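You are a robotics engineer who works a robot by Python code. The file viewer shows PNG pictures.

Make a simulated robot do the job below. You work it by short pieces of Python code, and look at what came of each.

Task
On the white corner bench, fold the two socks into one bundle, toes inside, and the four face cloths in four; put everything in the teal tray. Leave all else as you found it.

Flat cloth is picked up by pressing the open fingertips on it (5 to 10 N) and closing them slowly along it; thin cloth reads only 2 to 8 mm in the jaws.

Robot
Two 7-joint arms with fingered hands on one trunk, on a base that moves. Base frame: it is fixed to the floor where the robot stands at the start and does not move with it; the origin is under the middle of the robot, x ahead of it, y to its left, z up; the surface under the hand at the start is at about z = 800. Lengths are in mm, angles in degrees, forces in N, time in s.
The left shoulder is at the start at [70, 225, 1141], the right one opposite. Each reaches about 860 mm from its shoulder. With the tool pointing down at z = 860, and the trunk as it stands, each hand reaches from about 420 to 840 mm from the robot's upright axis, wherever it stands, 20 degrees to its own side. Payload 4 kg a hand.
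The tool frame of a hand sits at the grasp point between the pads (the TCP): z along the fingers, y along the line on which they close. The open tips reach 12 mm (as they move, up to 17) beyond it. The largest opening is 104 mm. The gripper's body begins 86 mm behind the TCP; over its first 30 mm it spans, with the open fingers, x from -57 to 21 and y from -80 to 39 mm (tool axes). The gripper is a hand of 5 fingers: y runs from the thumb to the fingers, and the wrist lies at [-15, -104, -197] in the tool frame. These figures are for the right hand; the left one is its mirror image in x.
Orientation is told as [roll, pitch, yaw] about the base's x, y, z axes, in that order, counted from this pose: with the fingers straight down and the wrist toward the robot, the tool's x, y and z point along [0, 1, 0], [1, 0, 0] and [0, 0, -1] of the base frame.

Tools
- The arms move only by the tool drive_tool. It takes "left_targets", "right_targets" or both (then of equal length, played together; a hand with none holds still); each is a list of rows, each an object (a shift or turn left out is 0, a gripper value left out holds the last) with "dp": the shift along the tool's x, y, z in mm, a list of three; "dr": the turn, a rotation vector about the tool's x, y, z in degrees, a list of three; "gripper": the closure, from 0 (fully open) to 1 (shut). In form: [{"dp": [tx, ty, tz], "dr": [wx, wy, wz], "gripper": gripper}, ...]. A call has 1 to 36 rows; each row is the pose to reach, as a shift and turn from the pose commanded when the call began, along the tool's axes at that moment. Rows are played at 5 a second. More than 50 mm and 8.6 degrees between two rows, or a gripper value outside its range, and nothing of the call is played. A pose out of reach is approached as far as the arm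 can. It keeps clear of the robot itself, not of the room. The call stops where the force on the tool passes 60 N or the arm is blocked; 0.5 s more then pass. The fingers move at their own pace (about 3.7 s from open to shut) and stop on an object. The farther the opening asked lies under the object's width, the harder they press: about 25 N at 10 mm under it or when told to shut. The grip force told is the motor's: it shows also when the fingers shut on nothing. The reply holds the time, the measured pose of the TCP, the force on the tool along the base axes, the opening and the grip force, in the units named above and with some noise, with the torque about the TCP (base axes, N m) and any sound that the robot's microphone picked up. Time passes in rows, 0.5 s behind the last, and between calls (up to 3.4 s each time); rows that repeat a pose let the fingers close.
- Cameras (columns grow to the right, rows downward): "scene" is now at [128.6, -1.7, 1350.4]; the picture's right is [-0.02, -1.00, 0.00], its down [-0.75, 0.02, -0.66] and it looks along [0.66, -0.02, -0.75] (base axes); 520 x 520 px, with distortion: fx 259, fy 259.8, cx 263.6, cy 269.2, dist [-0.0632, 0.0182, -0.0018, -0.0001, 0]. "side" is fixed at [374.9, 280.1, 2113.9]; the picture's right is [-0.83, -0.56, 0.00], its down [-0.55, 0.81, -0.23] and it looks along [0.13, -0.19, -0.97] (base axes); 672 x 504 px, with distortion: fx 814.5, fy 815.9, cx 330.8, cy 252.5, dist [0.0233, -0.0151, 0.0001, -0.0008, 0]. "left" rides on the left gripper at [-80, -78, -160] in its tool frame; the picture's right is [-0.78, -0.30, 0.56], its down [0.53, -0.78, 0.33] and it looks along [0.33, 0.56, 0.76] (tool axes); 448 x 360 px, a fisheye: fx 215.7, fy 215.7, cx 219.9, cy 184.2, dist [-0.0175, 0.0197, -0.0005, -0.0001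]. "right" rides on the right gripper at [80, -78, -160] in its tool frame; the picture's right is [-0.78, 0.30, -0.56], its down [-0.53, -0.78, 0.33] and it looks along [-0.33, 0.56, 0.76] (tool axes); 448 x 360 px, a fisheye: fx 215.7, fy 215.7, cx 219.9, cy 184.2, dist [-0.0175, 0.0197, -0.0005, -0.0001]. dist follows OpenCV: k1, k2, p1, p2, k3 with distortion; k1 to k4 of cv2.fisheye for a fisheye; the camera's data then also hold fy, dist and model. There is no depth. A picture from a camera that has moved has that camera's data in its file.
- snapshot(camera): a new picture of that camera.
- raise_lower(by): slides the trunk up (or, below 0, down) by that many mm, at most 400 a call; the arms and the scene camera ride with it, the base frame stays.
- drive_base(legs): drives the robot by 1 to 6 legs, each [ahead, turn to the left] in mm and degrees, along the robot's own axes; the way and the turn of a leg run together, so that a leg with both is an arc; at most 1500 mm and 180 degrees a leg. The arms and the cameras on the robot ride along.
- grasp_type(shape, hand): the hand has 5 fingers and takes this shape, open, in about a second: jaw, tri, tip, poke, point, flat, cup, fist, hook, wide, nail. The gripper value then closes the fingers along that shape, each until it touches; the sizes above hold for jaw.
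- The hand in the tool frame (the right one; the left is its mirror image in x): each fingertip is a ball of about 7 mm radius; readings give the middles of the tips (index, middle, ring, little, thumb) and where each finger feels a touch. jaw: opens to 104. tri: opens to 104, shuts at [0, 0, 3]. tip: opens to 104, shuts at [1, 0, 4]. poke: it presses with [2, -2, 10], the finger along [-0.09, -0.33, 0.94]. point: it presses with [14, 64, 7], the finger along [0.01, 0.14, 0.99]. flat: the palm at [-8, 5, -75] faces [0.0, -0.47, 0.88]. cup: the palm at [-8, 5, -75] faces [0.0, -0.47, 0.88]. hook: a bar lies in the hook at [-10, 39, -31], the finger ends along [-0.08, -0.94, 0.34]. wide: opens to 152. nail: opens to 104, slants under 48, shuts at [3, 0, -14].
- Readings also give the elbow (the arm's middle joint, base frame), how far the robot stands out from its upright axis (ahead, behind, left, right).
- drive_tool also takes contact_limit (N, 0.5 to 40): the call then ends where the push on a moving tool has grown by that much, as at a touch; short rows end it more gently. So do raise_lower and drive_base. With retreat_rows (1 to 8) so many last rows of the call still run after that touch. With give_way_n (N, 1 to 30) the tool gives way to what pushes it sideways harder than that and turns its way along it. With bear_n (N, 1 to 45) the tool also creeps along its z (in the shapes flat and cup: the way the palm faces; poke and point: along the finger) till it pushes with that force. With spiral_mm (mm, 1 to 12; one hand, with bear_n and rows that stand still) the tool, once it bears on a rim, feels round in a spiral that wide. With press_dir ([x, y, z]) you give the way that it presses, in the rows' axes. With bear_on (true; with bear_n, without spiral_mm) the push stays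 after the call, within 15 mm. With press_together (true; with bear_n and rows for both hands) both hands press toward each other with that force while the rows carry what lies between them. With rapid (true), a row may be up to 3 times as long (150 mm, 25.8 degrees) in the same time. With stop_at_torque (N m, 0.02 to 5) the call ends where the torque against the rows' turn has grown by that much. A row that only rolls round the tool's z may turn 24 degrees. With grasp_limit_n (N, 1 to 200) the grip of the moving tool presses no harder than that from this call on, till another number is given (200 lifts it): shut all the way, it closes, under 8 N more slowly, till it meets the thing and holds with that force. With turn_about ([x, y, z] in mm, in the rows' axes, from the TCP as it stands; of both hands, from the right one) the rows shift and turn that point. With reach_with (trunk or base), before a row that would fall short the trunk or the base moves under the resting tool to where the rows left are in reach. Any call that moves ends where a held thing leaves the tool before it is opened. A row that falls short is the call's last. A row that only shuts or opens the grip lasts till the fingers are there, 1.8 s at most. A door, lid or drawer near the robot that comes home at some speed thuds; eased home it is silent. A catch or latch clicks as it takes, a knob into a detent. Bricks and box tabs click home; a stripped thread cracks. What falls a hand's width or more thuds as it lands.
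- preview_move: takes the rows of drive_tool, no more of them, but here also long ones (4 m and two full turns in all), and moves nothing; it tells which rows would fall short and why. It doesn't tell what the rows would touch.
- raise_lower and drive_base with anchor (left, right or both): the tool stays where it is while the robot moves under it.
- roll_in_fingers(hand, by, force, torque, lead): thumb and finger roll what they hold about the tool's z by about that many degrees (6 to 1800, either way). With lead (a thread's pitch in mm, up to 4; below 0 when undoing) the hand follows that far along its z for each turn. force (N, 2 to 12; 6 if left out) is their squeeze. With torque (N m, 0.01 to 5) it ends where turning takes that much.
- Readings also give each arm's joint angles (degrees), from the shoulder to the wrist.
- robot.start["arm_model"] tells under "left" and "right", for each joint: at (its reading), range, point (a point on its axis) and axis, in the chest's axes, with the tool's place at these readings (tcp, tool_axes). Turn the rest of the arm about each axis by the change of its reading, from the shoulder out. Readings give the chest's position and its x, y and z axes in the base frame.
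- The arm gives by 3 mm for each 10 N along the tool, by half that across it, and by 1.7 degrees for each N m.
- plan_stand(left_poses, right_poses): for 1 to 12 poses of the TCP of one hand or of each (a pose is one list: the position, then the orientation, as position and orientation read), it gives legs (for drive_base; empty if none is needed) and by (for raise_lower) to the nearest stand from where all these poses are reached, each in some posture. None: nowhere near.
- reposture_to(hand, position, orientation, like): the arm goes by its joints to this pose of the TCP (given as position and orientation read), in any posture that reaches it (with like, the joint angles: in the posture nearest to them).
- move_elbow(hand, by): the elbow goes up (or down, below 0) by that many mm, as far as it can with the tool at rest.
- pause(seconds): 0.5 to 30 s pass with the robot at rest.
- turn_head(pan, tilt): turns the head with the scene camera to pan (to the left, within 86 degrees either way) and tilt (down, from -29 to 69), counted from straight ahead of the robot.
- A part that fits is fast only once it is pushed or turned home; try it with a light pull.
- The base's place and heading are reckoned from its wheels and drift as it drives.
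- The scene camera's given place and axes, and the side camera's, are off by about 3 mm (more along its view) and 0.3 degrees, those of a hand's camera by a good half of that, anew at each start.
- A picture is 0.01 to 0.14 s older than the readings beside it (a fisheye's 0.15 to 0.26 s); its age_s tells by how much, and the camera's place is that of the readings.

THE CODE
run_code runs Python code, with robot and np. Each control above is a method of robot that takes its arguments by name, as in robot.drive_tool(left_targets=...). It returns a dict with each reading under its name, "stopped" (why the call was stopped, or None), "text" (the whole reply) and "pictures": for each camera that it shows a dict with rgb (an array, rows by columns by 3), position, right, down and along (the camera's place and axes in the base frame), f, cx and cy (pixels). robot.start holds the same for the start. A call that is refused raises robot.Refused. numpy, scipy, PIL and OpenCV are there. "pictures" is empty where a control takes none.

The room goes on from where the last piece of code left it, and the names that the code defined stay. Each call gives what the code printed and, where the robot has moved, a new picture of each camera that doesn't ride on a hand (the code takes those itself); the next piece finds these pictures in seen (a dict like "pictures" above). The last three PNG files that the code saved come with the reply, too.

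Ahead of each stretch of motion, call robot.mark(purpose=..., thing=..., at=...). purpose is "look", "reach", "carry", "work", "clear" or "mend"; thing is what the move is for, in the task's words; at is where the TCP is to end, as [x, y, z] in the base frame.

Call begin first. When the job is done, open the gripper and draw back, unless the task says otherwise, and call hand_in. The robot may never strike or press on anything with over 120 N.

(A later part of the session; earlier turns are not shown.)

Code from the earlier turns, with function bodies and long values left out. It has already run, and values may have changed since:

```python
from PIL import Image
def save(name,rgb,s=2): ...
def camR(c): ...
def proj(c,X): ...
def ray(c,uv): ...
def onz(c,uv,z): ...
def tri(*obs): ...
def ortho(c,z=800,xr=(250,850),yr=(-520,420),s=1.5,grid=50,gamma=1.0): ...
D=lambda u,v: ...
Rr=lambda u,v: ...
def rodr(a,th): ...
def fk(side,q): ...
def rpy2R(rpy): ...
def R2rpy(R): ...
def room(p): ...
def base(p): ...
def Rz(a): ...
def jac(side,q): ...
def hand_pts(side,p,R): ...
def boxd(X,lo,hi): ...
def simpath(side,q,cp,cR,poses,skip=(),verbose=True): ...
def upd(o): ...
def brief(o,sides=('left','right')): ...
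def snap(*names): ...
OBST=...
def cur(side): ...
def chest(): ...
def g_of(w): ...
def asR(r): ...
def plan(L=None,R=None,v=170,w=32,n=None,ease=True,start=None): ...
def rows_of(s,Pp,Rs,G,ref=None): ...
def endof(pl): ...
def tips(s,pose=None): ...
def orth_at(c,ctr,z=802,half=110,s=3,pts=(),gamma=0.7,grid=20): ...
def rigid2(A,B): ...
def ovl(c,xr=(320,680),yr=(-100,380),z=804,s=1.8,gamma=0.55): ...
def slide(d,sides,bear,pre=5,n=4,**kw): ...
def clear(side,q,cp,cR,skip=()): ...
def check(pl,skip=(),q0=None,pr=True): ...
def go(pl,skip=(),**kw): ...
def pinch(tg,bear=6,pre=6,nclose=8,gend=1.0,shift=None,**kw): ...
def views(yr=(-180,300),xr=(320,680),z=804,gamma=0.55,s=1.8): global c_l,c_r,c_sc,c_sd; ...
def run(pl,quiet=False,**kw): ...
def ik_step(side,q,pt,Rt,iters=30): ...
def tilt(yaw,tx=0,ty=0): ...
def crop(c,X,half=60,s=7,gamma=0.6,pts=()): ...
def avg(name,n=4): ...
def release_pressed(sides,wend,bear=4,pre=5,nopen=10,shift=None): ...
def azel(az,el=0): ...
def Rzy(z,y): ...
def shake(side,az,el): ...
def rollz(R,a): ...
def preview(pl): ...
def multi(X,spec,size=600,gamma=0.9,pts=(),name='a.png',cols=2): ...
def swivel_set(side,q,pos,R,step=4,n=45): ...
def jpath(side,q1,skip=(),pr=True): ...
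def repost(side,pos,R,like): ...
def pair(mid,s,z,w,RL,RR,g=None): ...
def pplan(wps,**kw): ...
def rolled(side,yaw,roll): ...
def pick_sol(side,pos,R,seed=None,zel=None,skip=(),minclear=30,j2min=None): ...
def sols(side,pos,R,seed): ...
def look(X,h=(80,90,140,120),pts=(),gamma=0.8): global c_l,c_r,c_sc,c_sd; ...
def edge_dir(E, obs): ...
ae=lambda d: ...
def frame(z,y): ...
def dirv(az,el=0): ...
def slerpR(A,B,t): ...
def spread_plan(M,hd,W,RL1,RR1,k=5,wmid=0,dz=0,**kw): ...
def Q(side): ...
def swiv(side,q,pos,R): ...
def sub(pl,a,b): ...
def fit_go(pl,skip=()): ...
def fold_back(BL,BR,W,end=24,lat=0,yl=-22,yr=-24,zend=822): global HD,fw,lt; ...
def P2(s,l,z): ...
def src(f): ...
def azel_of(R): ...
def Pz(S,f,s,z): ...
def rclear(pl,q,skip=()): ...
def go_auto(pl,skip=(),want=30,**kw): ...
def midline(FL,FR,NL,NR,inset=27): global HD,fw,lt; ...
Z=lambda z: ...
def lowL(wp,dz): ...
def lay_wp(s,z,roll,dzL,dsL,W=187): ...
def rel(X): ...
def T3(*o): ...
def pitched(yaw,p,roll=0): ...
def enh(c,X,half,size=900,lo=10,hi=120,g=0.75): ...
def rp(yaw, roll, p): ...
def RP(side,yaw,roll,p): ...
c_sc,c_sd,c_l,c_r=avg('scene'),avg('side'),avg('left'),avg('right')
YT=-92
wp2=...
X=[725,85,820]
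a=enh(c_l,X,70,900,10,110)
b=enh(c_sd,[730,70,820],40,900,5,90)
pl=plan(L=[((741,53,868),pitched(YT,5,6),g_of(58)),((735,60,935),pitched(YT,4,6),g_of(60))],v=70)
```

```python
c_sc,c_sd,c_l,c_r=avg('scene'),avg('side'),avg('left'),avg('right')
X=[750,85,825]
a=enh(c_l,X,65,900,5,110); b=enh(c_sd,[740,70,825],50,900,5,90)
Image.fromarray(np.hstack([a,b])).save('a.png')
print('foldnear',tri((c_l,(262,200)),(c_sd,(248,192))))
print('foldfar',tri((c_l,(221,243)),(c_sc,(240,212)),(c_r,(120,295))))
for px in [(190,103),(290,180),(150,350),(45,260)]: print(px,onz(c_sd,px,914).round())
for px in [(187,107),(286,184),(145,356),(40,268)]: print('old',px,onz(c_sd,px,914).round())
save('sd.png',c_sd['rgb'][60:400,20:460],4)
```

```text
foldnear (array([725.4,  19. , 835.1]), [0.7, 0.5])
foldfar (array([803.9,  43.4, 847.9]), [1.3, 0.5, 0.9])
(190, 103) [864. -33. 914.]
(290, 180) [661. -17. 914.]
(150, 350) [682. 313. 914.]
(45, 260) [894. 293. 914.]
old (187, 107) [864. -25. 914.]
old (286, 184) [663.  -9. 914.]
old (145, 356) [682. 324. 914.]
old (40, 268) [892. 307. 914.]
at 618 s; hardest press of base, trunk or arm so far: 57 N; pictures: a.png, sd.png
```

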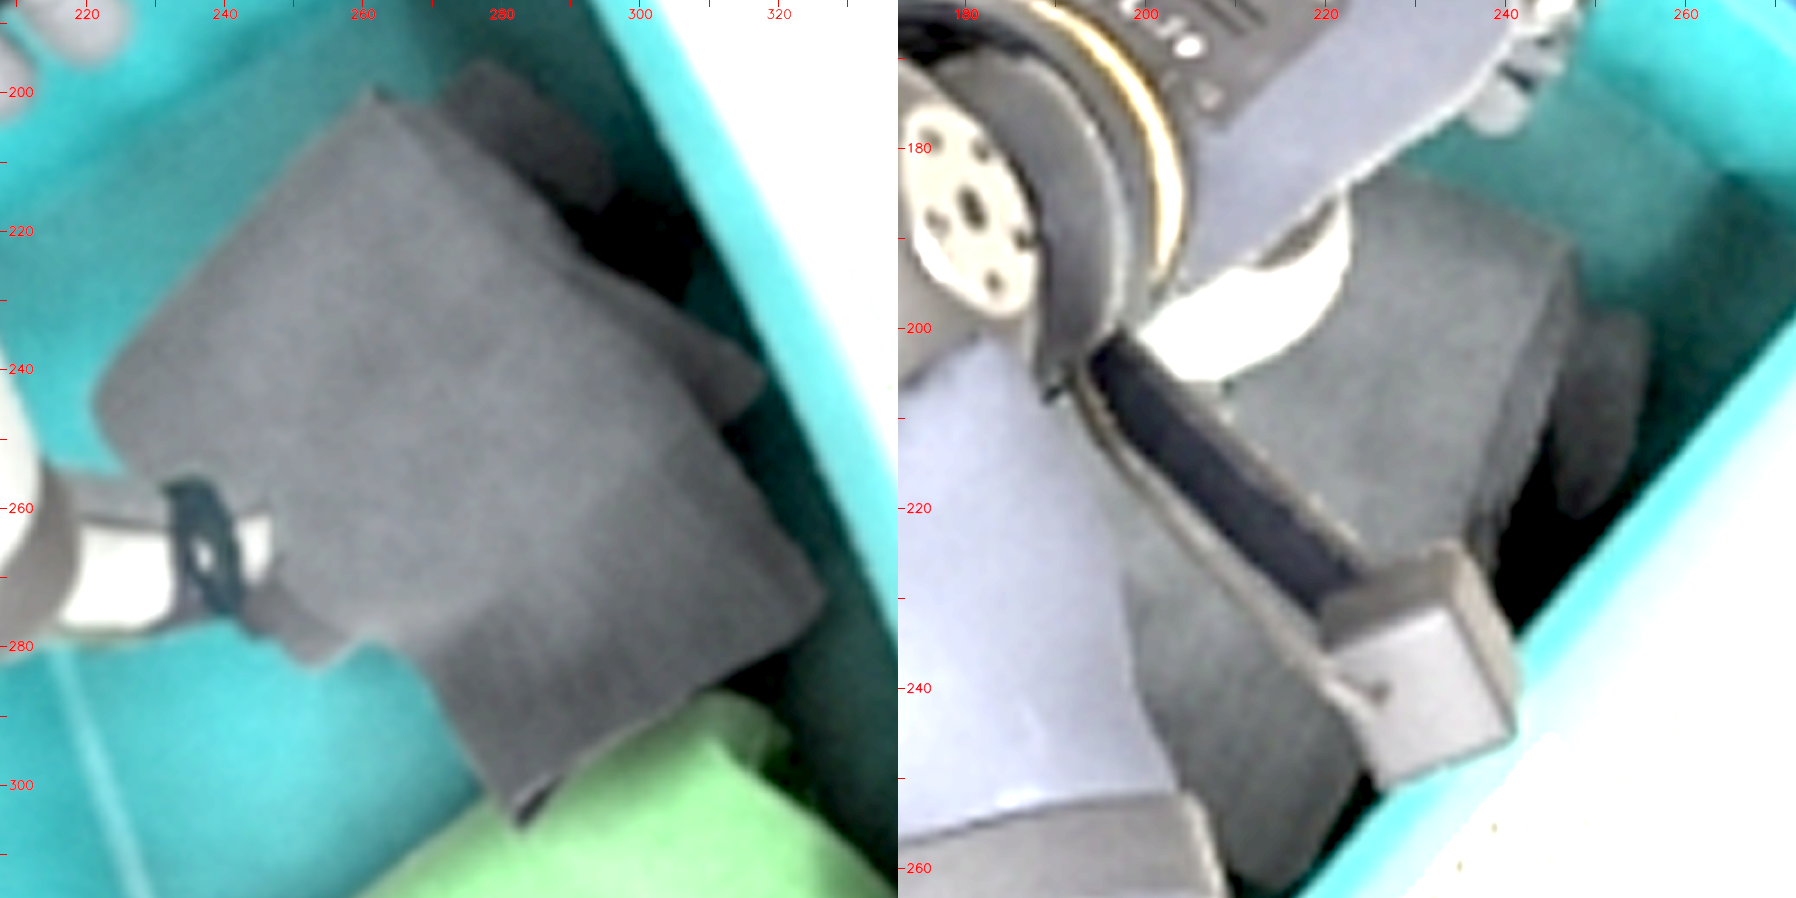

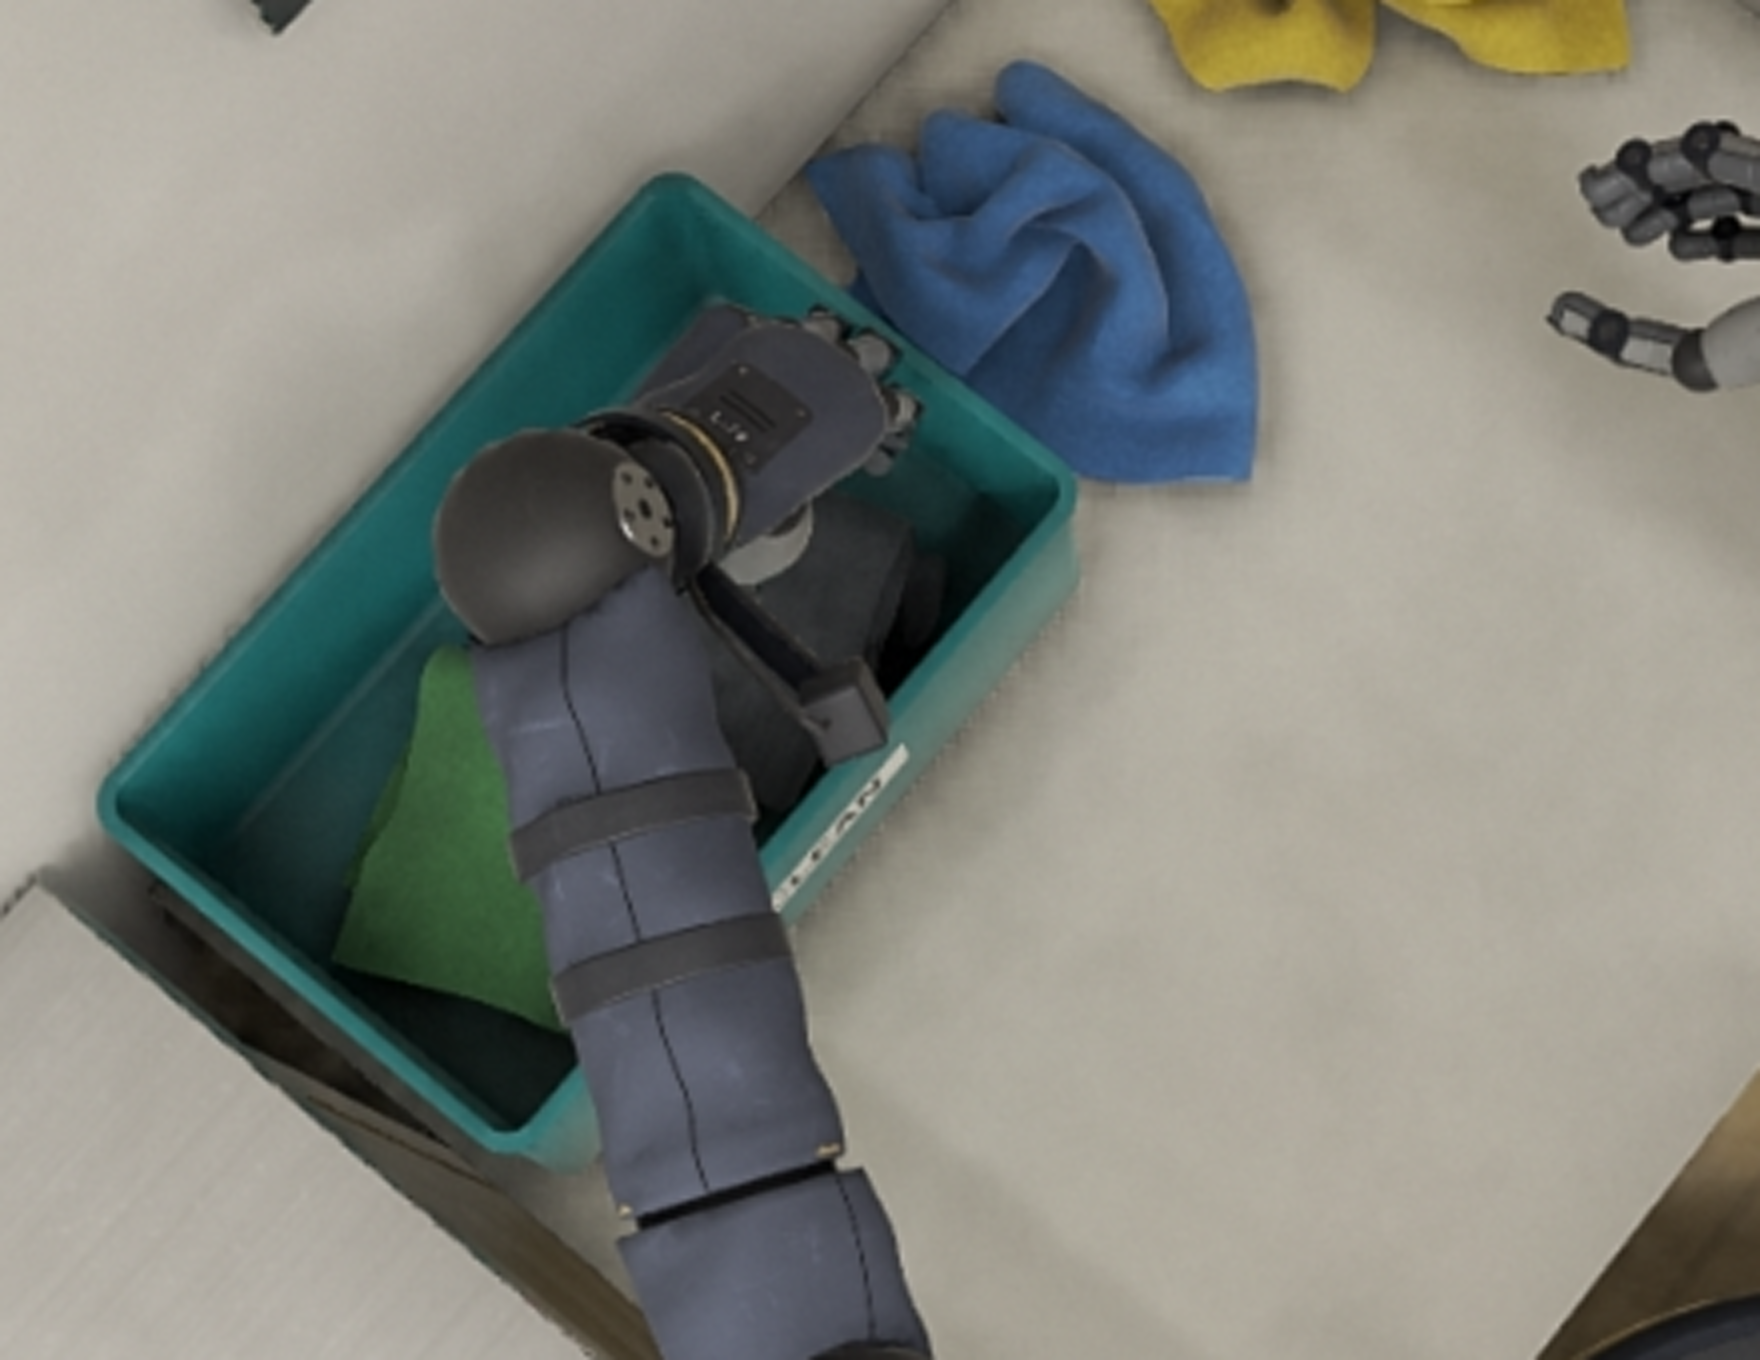

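```python
for k in ('trayF','trayR','trayL','trayB'):
    a,b=OBST[k]; a=list(a); b=list(b); a[1]-=10; b[1]-=10; OBST[k]=(a,b)
X=[730,-100,820]
a=enh(c_r,X,50,800,20,200,1.0); b=enh(c_sd,X,70,800,10,170,1.0); c=enh(c_sc,X,32,800,20,200,1.0); d=enh(c_l,[680,-90,810],60,800,20,220,1.0)
Image.fromarray(np.vstack([np.hstack([a,b]),np.hstack([c,d])])).save('a.png')
```

```text
at 618 s; hardest press of base, trunk or arm so far: 57 N; pictures: a.png
```

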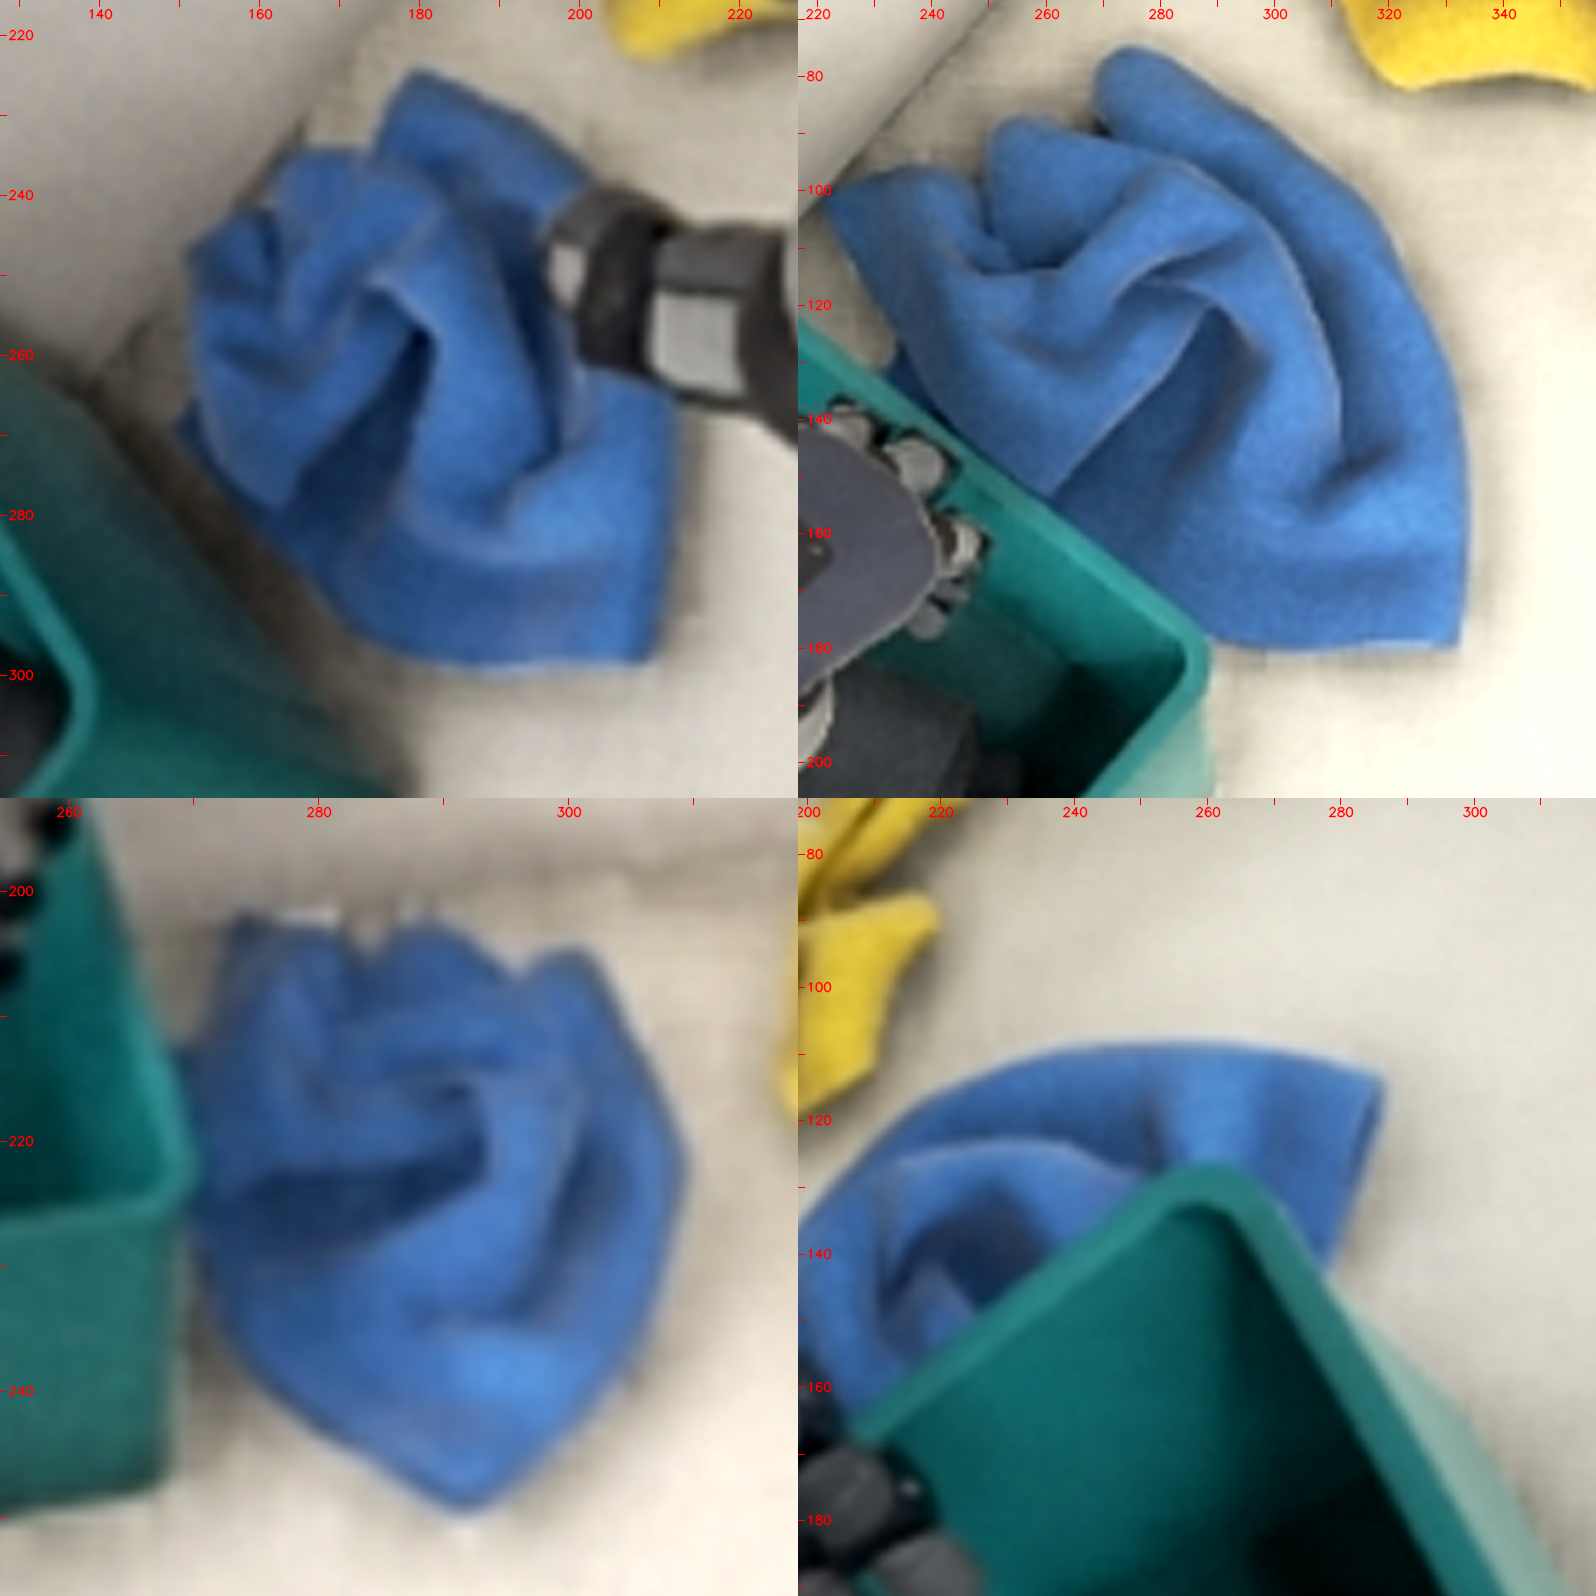

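```python
print('back corner',tri((c_sd,(222,101)),(c_sc,(274,202)),(c_r,(152,247))))
print('low corner',tri((c_sd,(232,128)),(c_sc,(268,213)),(c_r,(150,270))))
print('near',tri((c_sd,(332,180)),(c_sc,(292,249)),(c_r,(208,298))))
RR=rolled('right',-12,5)
L=[((715,85,985),pitched(-90,2,4),g_of(56)),((640,140,985),rolled('left',-80,0),g_of(50)),((585,150,950),rolled('left',-72,3),g_of(46))]
R=[((560,-150,985),slerpR(cur('right')[1],RR,0.4),g_of(30)),((630,-105,900),slerpR(cur('right')[1],RR,0.85),g_of(26)),((660,-88,840),RR,g_of(24))]
plA=plan(L=L,R=R,v=150)
r=check(plA)
st={'left':(np.array(L[-1][0],float),L[-1][1]),'right':(np.array([660,-88,816.]),RR)}
plB=plan(R=[((390,-105,816),rolled('right',-20,5),None)],start=st,v=110)
r2=check(plB,q0=r)
```

```text
back corner (array([864.3, -96.2, 805.4]), [0.4, 0.5, 0.7])
low corner (array([812.7, -55.8, 812.3]), [5.4, 0.8, 3.7])
near (array([626.1, -82.8, 815.3]), [0.9, 0.4, 0.5])
left rows 15 maxerr 0.2 q [27, 39, -26, 106, 61, -75, -14] elb [ 400.  494. 1050.] worst ('trayR', 49, 0) min|j6| 74
right rows 15 maxerr 0.2 q [57, 7, -71, 52, 36, -47, 41] elb [ 258. -177. 1100.] worst ('wallR', -11, 6) min|j6| 47
hands gap min 87 at 14 NOT OK
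right rows 14 maxerr 0.1 q [31, 44, -72, 114, 9, -64, 74] elb [  45. -296. 1062.] worst ('wallR', -39, 13) min|j6| 44
hands gap min 97 at 0 NOT OK
at 618 s; hardest press of base, trunk or arm so far: 57 N; pictures: none, as the robot has not moved
```

```python
print(Q('right'))
for y1,r1,y2,r2,E in [(-30,5,-40,5,(390,-90)),(-40,5,-50,3,(390,-90)),(-35,0,-45,-5,(395,-80)),(-45,0,-55,0,(400,-80)),(-30,-8,-40,-12,(395,-85))]:
    RR=rolled('right',y1,r1)
    R=[((560,-150,985),slerpR(cur('right')[1],RR,0.4),g_of(30)),((630,-105,900),slerpR(cur('right')[1],RR,0.85),g_of(26)),((660,-88,840),RR,g_of(24)),((660,-88,816),RR,None),((E[0],E[1],816),rolled('right',y2,r2),None)]
    print(y1,r1,y2,r2); r=check(plan(R=R,v=150))
```

```text
[ 16.1  26.6 -33.3 116.6 -13.2 -59.  119.7]
-30 5 -40 5
right rows 24 maxerr 0.2 q [26, 35, -68, 114, 0, -83, 88] elb [  59. -255. 1024.] worst ('wallR', 3, 23) min|j6| 54
hands gap min 57 at 13 OK
-40 5 -50 3
right rows 23 maxerr 0.2 q [25, 30, -66, 112, -3, -93, 92] elb [  71. -232. 1009.] worst ('wallR', 20, 4) min|j6| 59
hands gap min 38 at 12 OK
-35 0 -45 -5
right rows 24 maxerr 0.1 q [30, 26, -71, 108, -1, -98, 86] elb [ 102. -223. 1012.] worst ('wallR', 17, 4) min|j6| 59
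hands gap min 38 at 13 OK
-45 0 -55 0
right rows 23 maxerr 0.1 q [36, 26, -78, 107, 5, -99, 103] elb [ 124. -237. 1031.] worst ('trayF', 24, 12) min|j6| 60
hands gap min 17 at 12 OK
-30 -8 -40 -12
right rows 25 maxerr 0.1 q [33, 25, -75, 106, 1, -100, 81] elb [ 120. -225. 1020.] worst ('wallR', 14, 5) min|j6| 60
hands gap min 38 at 13 OK
at 618 s; hardest press of base, trunk or arm so far: 57 N; pictures: none, as the robot has not moved
```

```python
RR=rolled('right',-40,5)
L=[((712,100,990),pitched(-90,2,4),g_of(56)),((640,175,990),rolled('left',-80,0),g_of(50)),((575,190,955),rolled('left',-72,3),g_of(46))]
R=[((560,-152,985),slerpR(cur('right')[1],RR,0.4),g_of(30)),((630,-110,900),slerpR(cur('right')[1],RR,0.85),g_of(26)),((660,-92,832),RR,g_of(24))]
plA=plan(L=L,R=R,v=150)
robot.mark(purpose='reach',thing='blue face cloth',at=[660,-92,820])
o=go(plA)
look([660,-90,815],h=(60,90,130,110),gamma=0.8)
```

```text
left rows 13 maxerr 0.1 q [22, 45, -21, 110, 65, -75, -15] elb [ 384.  531. 1060.] worst ('trayR', 51, 0) min|j6| 74
right rows 13 maxerr 0.2 q [52, -1, -62, 47, 12, -62, 70] elb [ 264. -131. 1081.] worst ('wallR', 19, 4) min|j6| 60
hands gap min 112 at 11 OK
t 621.3 stopped: None
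  left [574.4, 189.0, 955.3] [-2.8, -0.2, -71.9] F [0.6, 1.1, -0.9] w 46.2 gf 0.1 q [22, 44, -21, 111, 65, -75, -15] elb [383.0, 530.0, 1057.0]
  right [660.0, -92.5, 832.1] [5.1, -0.1, -39.8] F [0.1, -0.9, 0.9] w 25.5 gf 0.0 q [52, -1, -61, 48, 11, -62, 70] elb [263.0, -131.0, 1079.0]
  * left joints allow a turn about the tool's z of: [170.0, -90.0]
  * right joints allow a turn about the tool's z of: [30.0, -70.0]
  * hardest press of base, trunk or arm so far: 57 N
  * stops so far: 2
at 621 s; hardest press of base, trunk or arm so far: 57 N; pictures: scene, side, a.png
```

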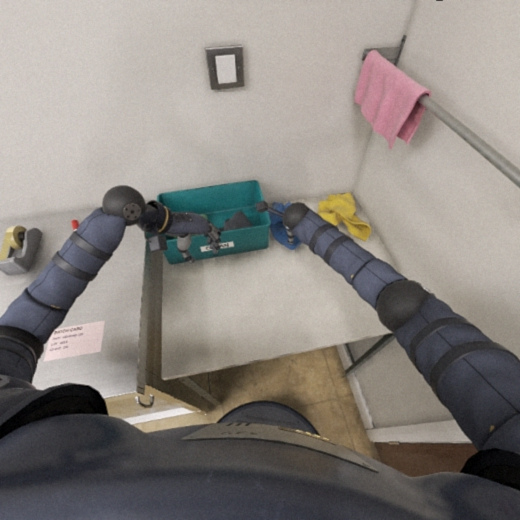

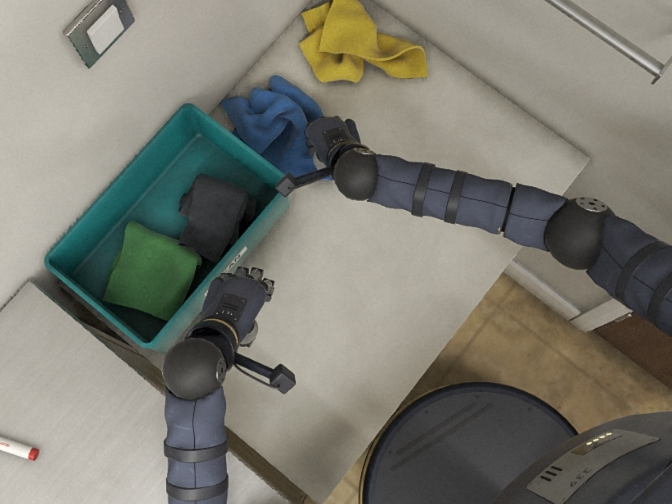

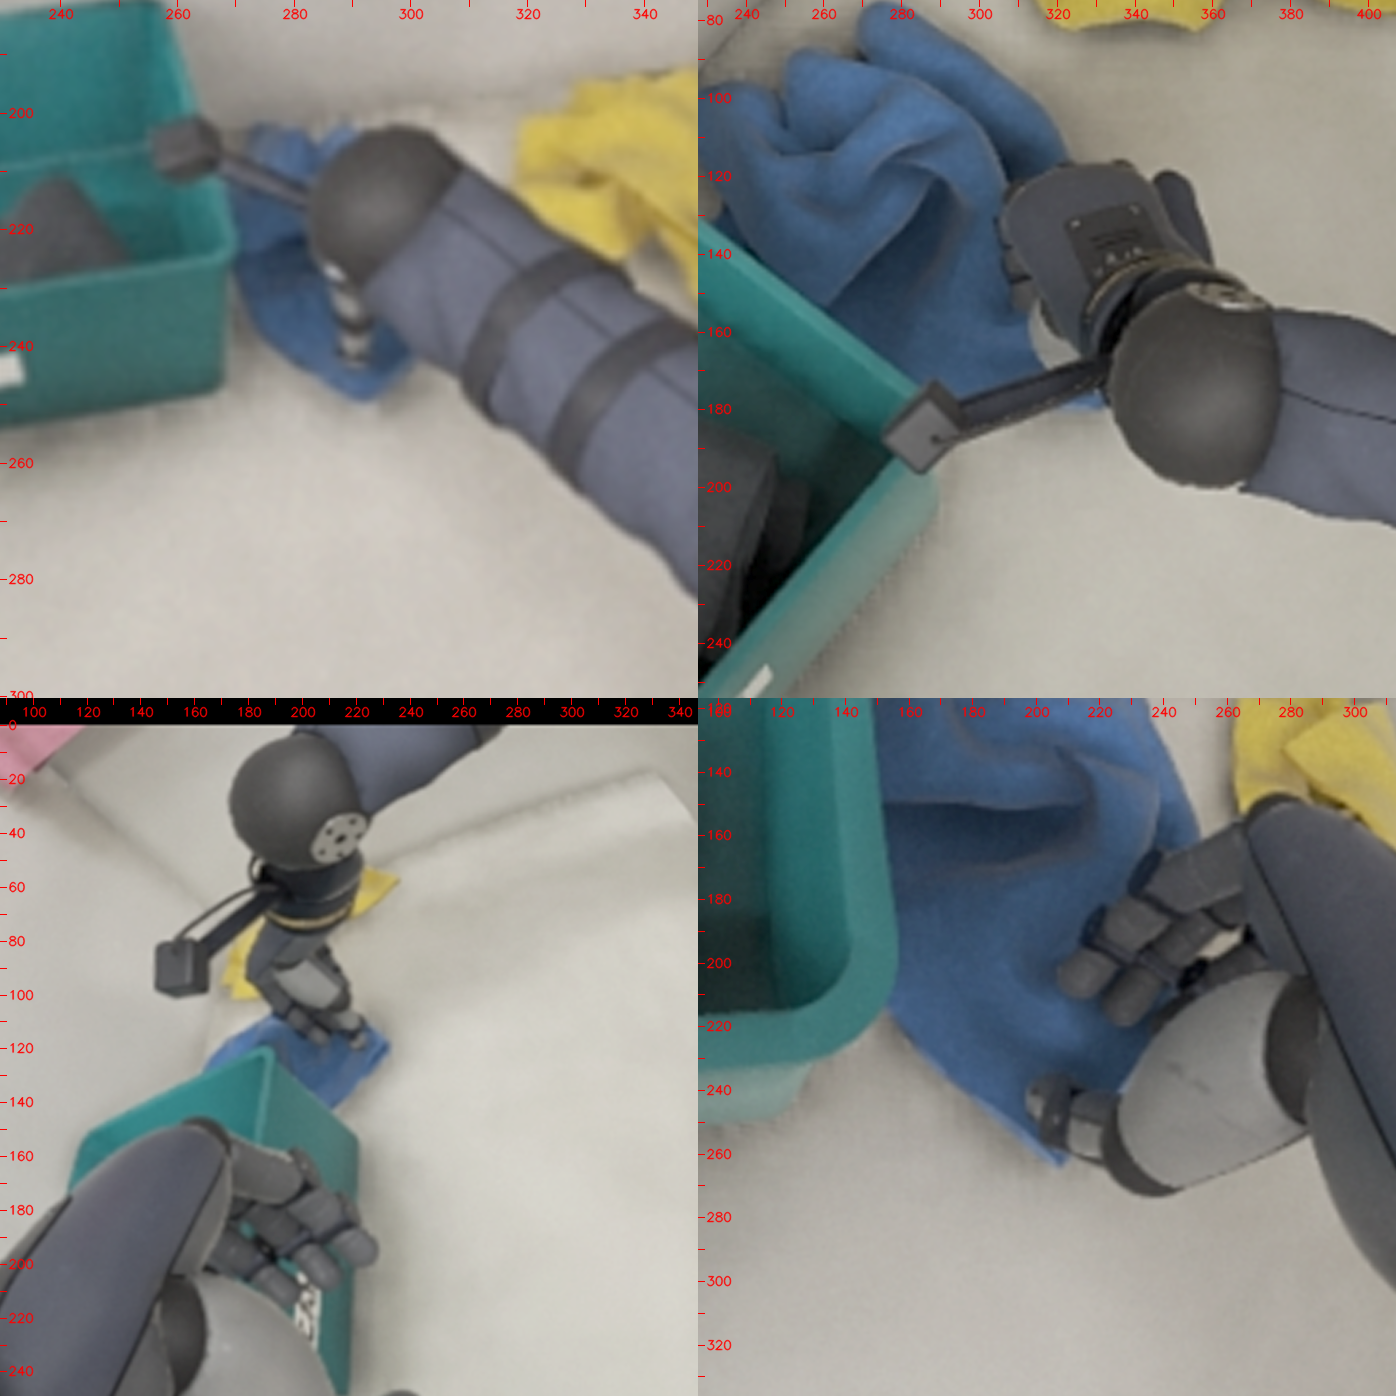

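```python
robot.mark(purpose='work',thing='blue face cloth',at=[392,-88,816])
p,R=cur('right'); P1=np.array([660,-90,819.])
st={'right':(P1,R)}
plB=plan(R=[((392,-88,819),rolled('right',-48,4),None)],start=st,v=105)
Pp,Rs,G=plB['right']
pre=[p+(P1-p)*min(1,(i+1)/2) for i in range(5)]
pl={'right':(np.vstack([pre,Pp]),[R]*5+list(Rs),np.r_[[G[0]]*5,G])}
r=check(pl); assert r['ok']
o=run(pl,bear_n=4.5)
views(yr=(-280,120),xr=(330,730),z=808,gamma=0.8,s=2.2)
```

```text
right rows 20 maxerr 0.1 q [24, 30, -65, 112, -3, -91, 91] elb [  66. -233. 1008.] worst ('wallR', 25, 19) min|j6| 59
hands gap min 105 at 7 OK
t 625.8 stopped: None
  right [393.3, -86.6, 816.1] [3.9, -0.4, -47.8] F [2.4, -0.6, 7.0] w 20.0 gf 1.3 q [21, 28, -62, 112, -6, -90, 87] elb [58.0, -220.0, 997.0]
  * right joints allow a turn about the tool's z of: [60.0, -90.0]
  * hardest press of base, trunk or arm so far: 57 N
  * stops so far: 2
at 626 s; hardest press of base, trunk or arm so far: 57 N; pictures: scene, side, hands.png, o1.png
```

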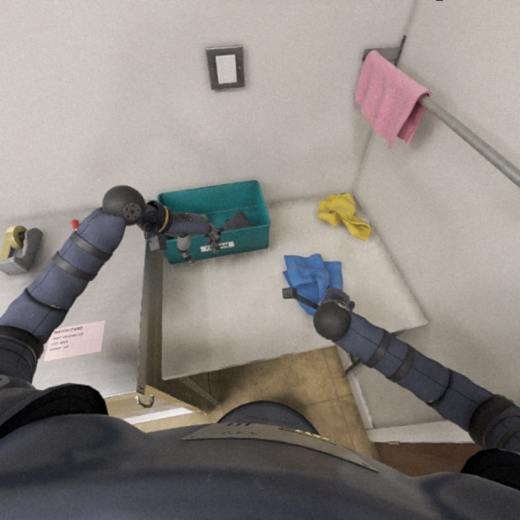

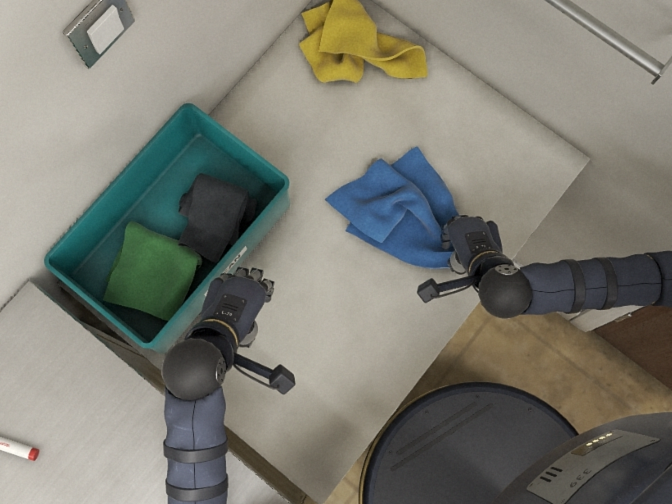

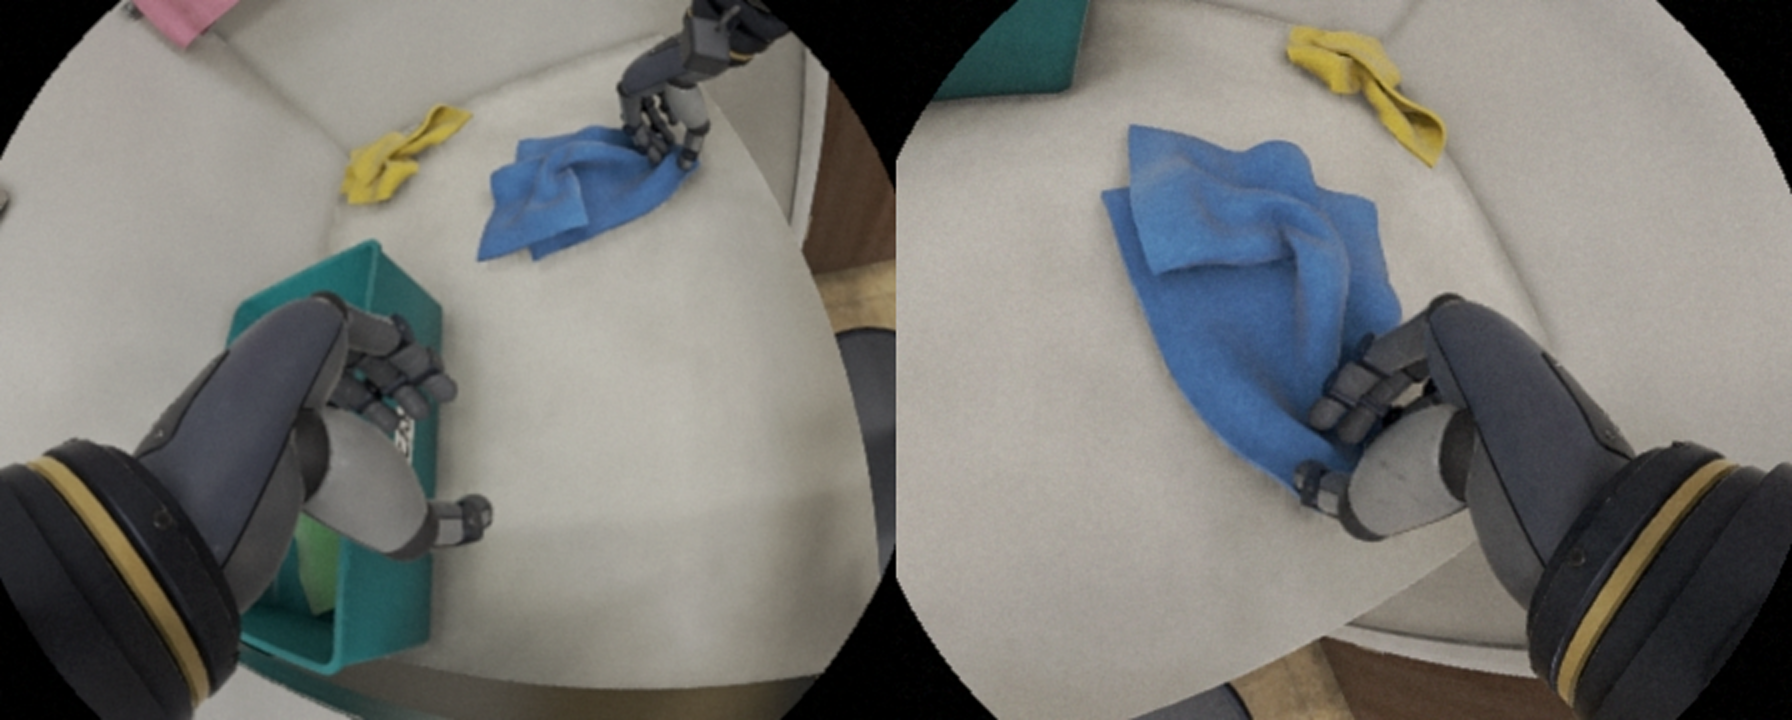

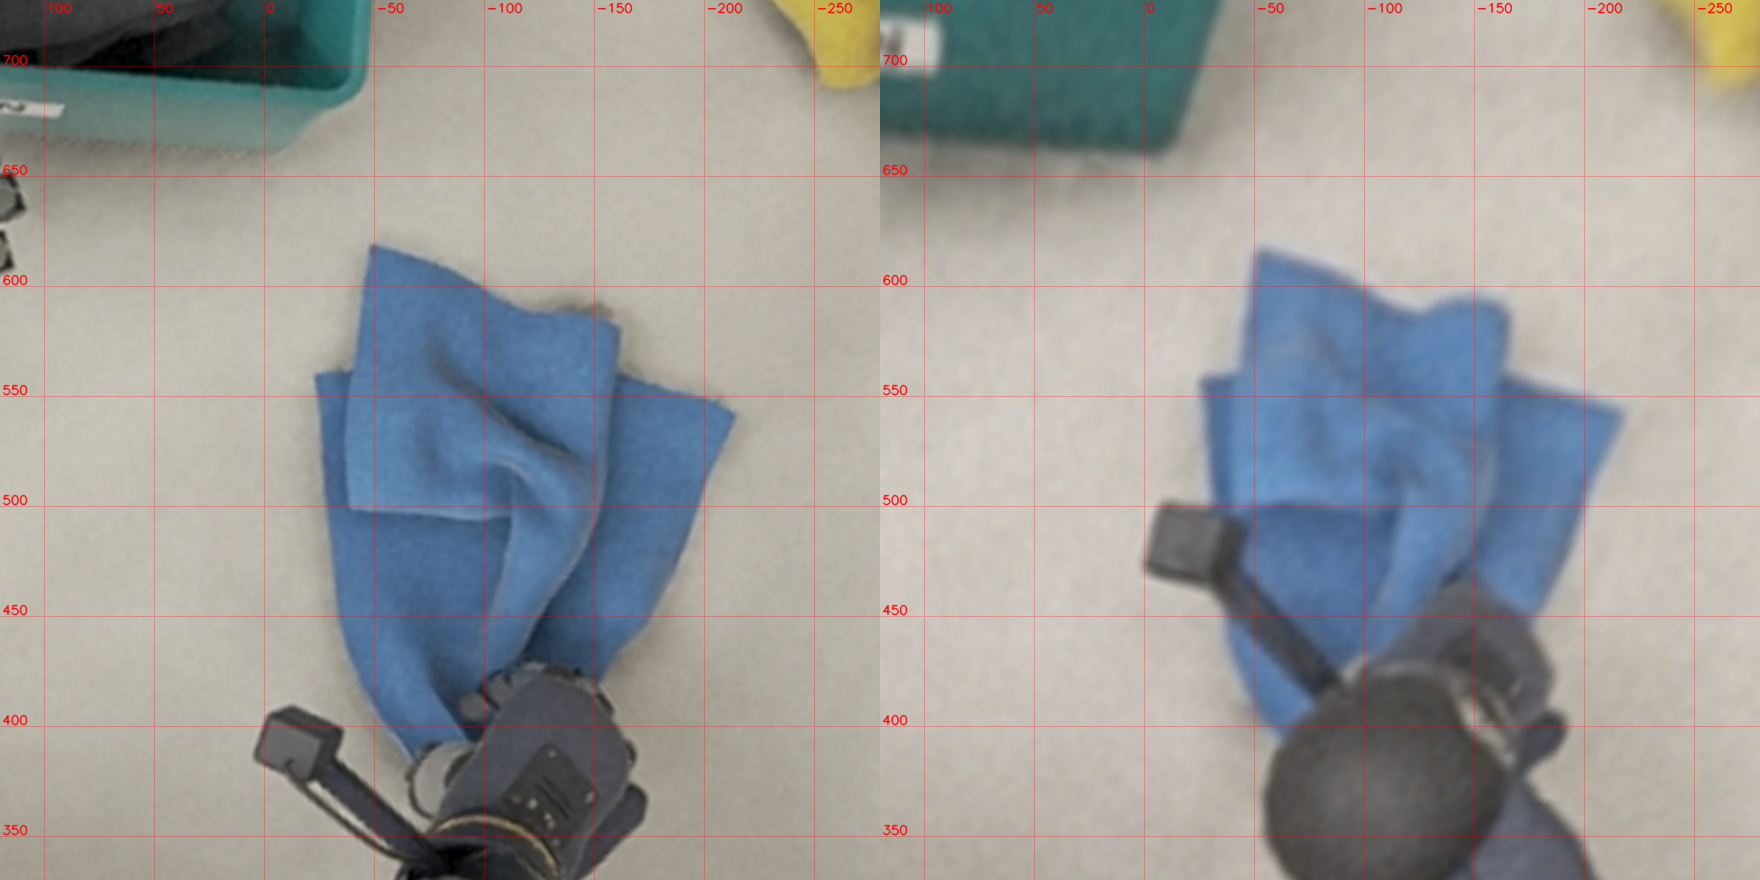

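```python
c_sc,c_sd,c_l,c_r=avg('scene'),avg('side'),avg('left'),avg('right')
X=[530,-130,808]
a=enh(c_r,X,85,900,20,200,1.0); b=enh(c_sd,X,72,900,10,170,1.0); c=enh(c_sc,X,38,900,20,200,1.0); d=enh(c_l,X,60,900,20,220,1.0)
Image.fromarray(np.vstack([np.hstack([a,b]),np.hstack([c,d])])).save('a.png')
```

```text
at 626 s; hardest press of base, trunk or arm so far: 57 N; pictures: a.png
```

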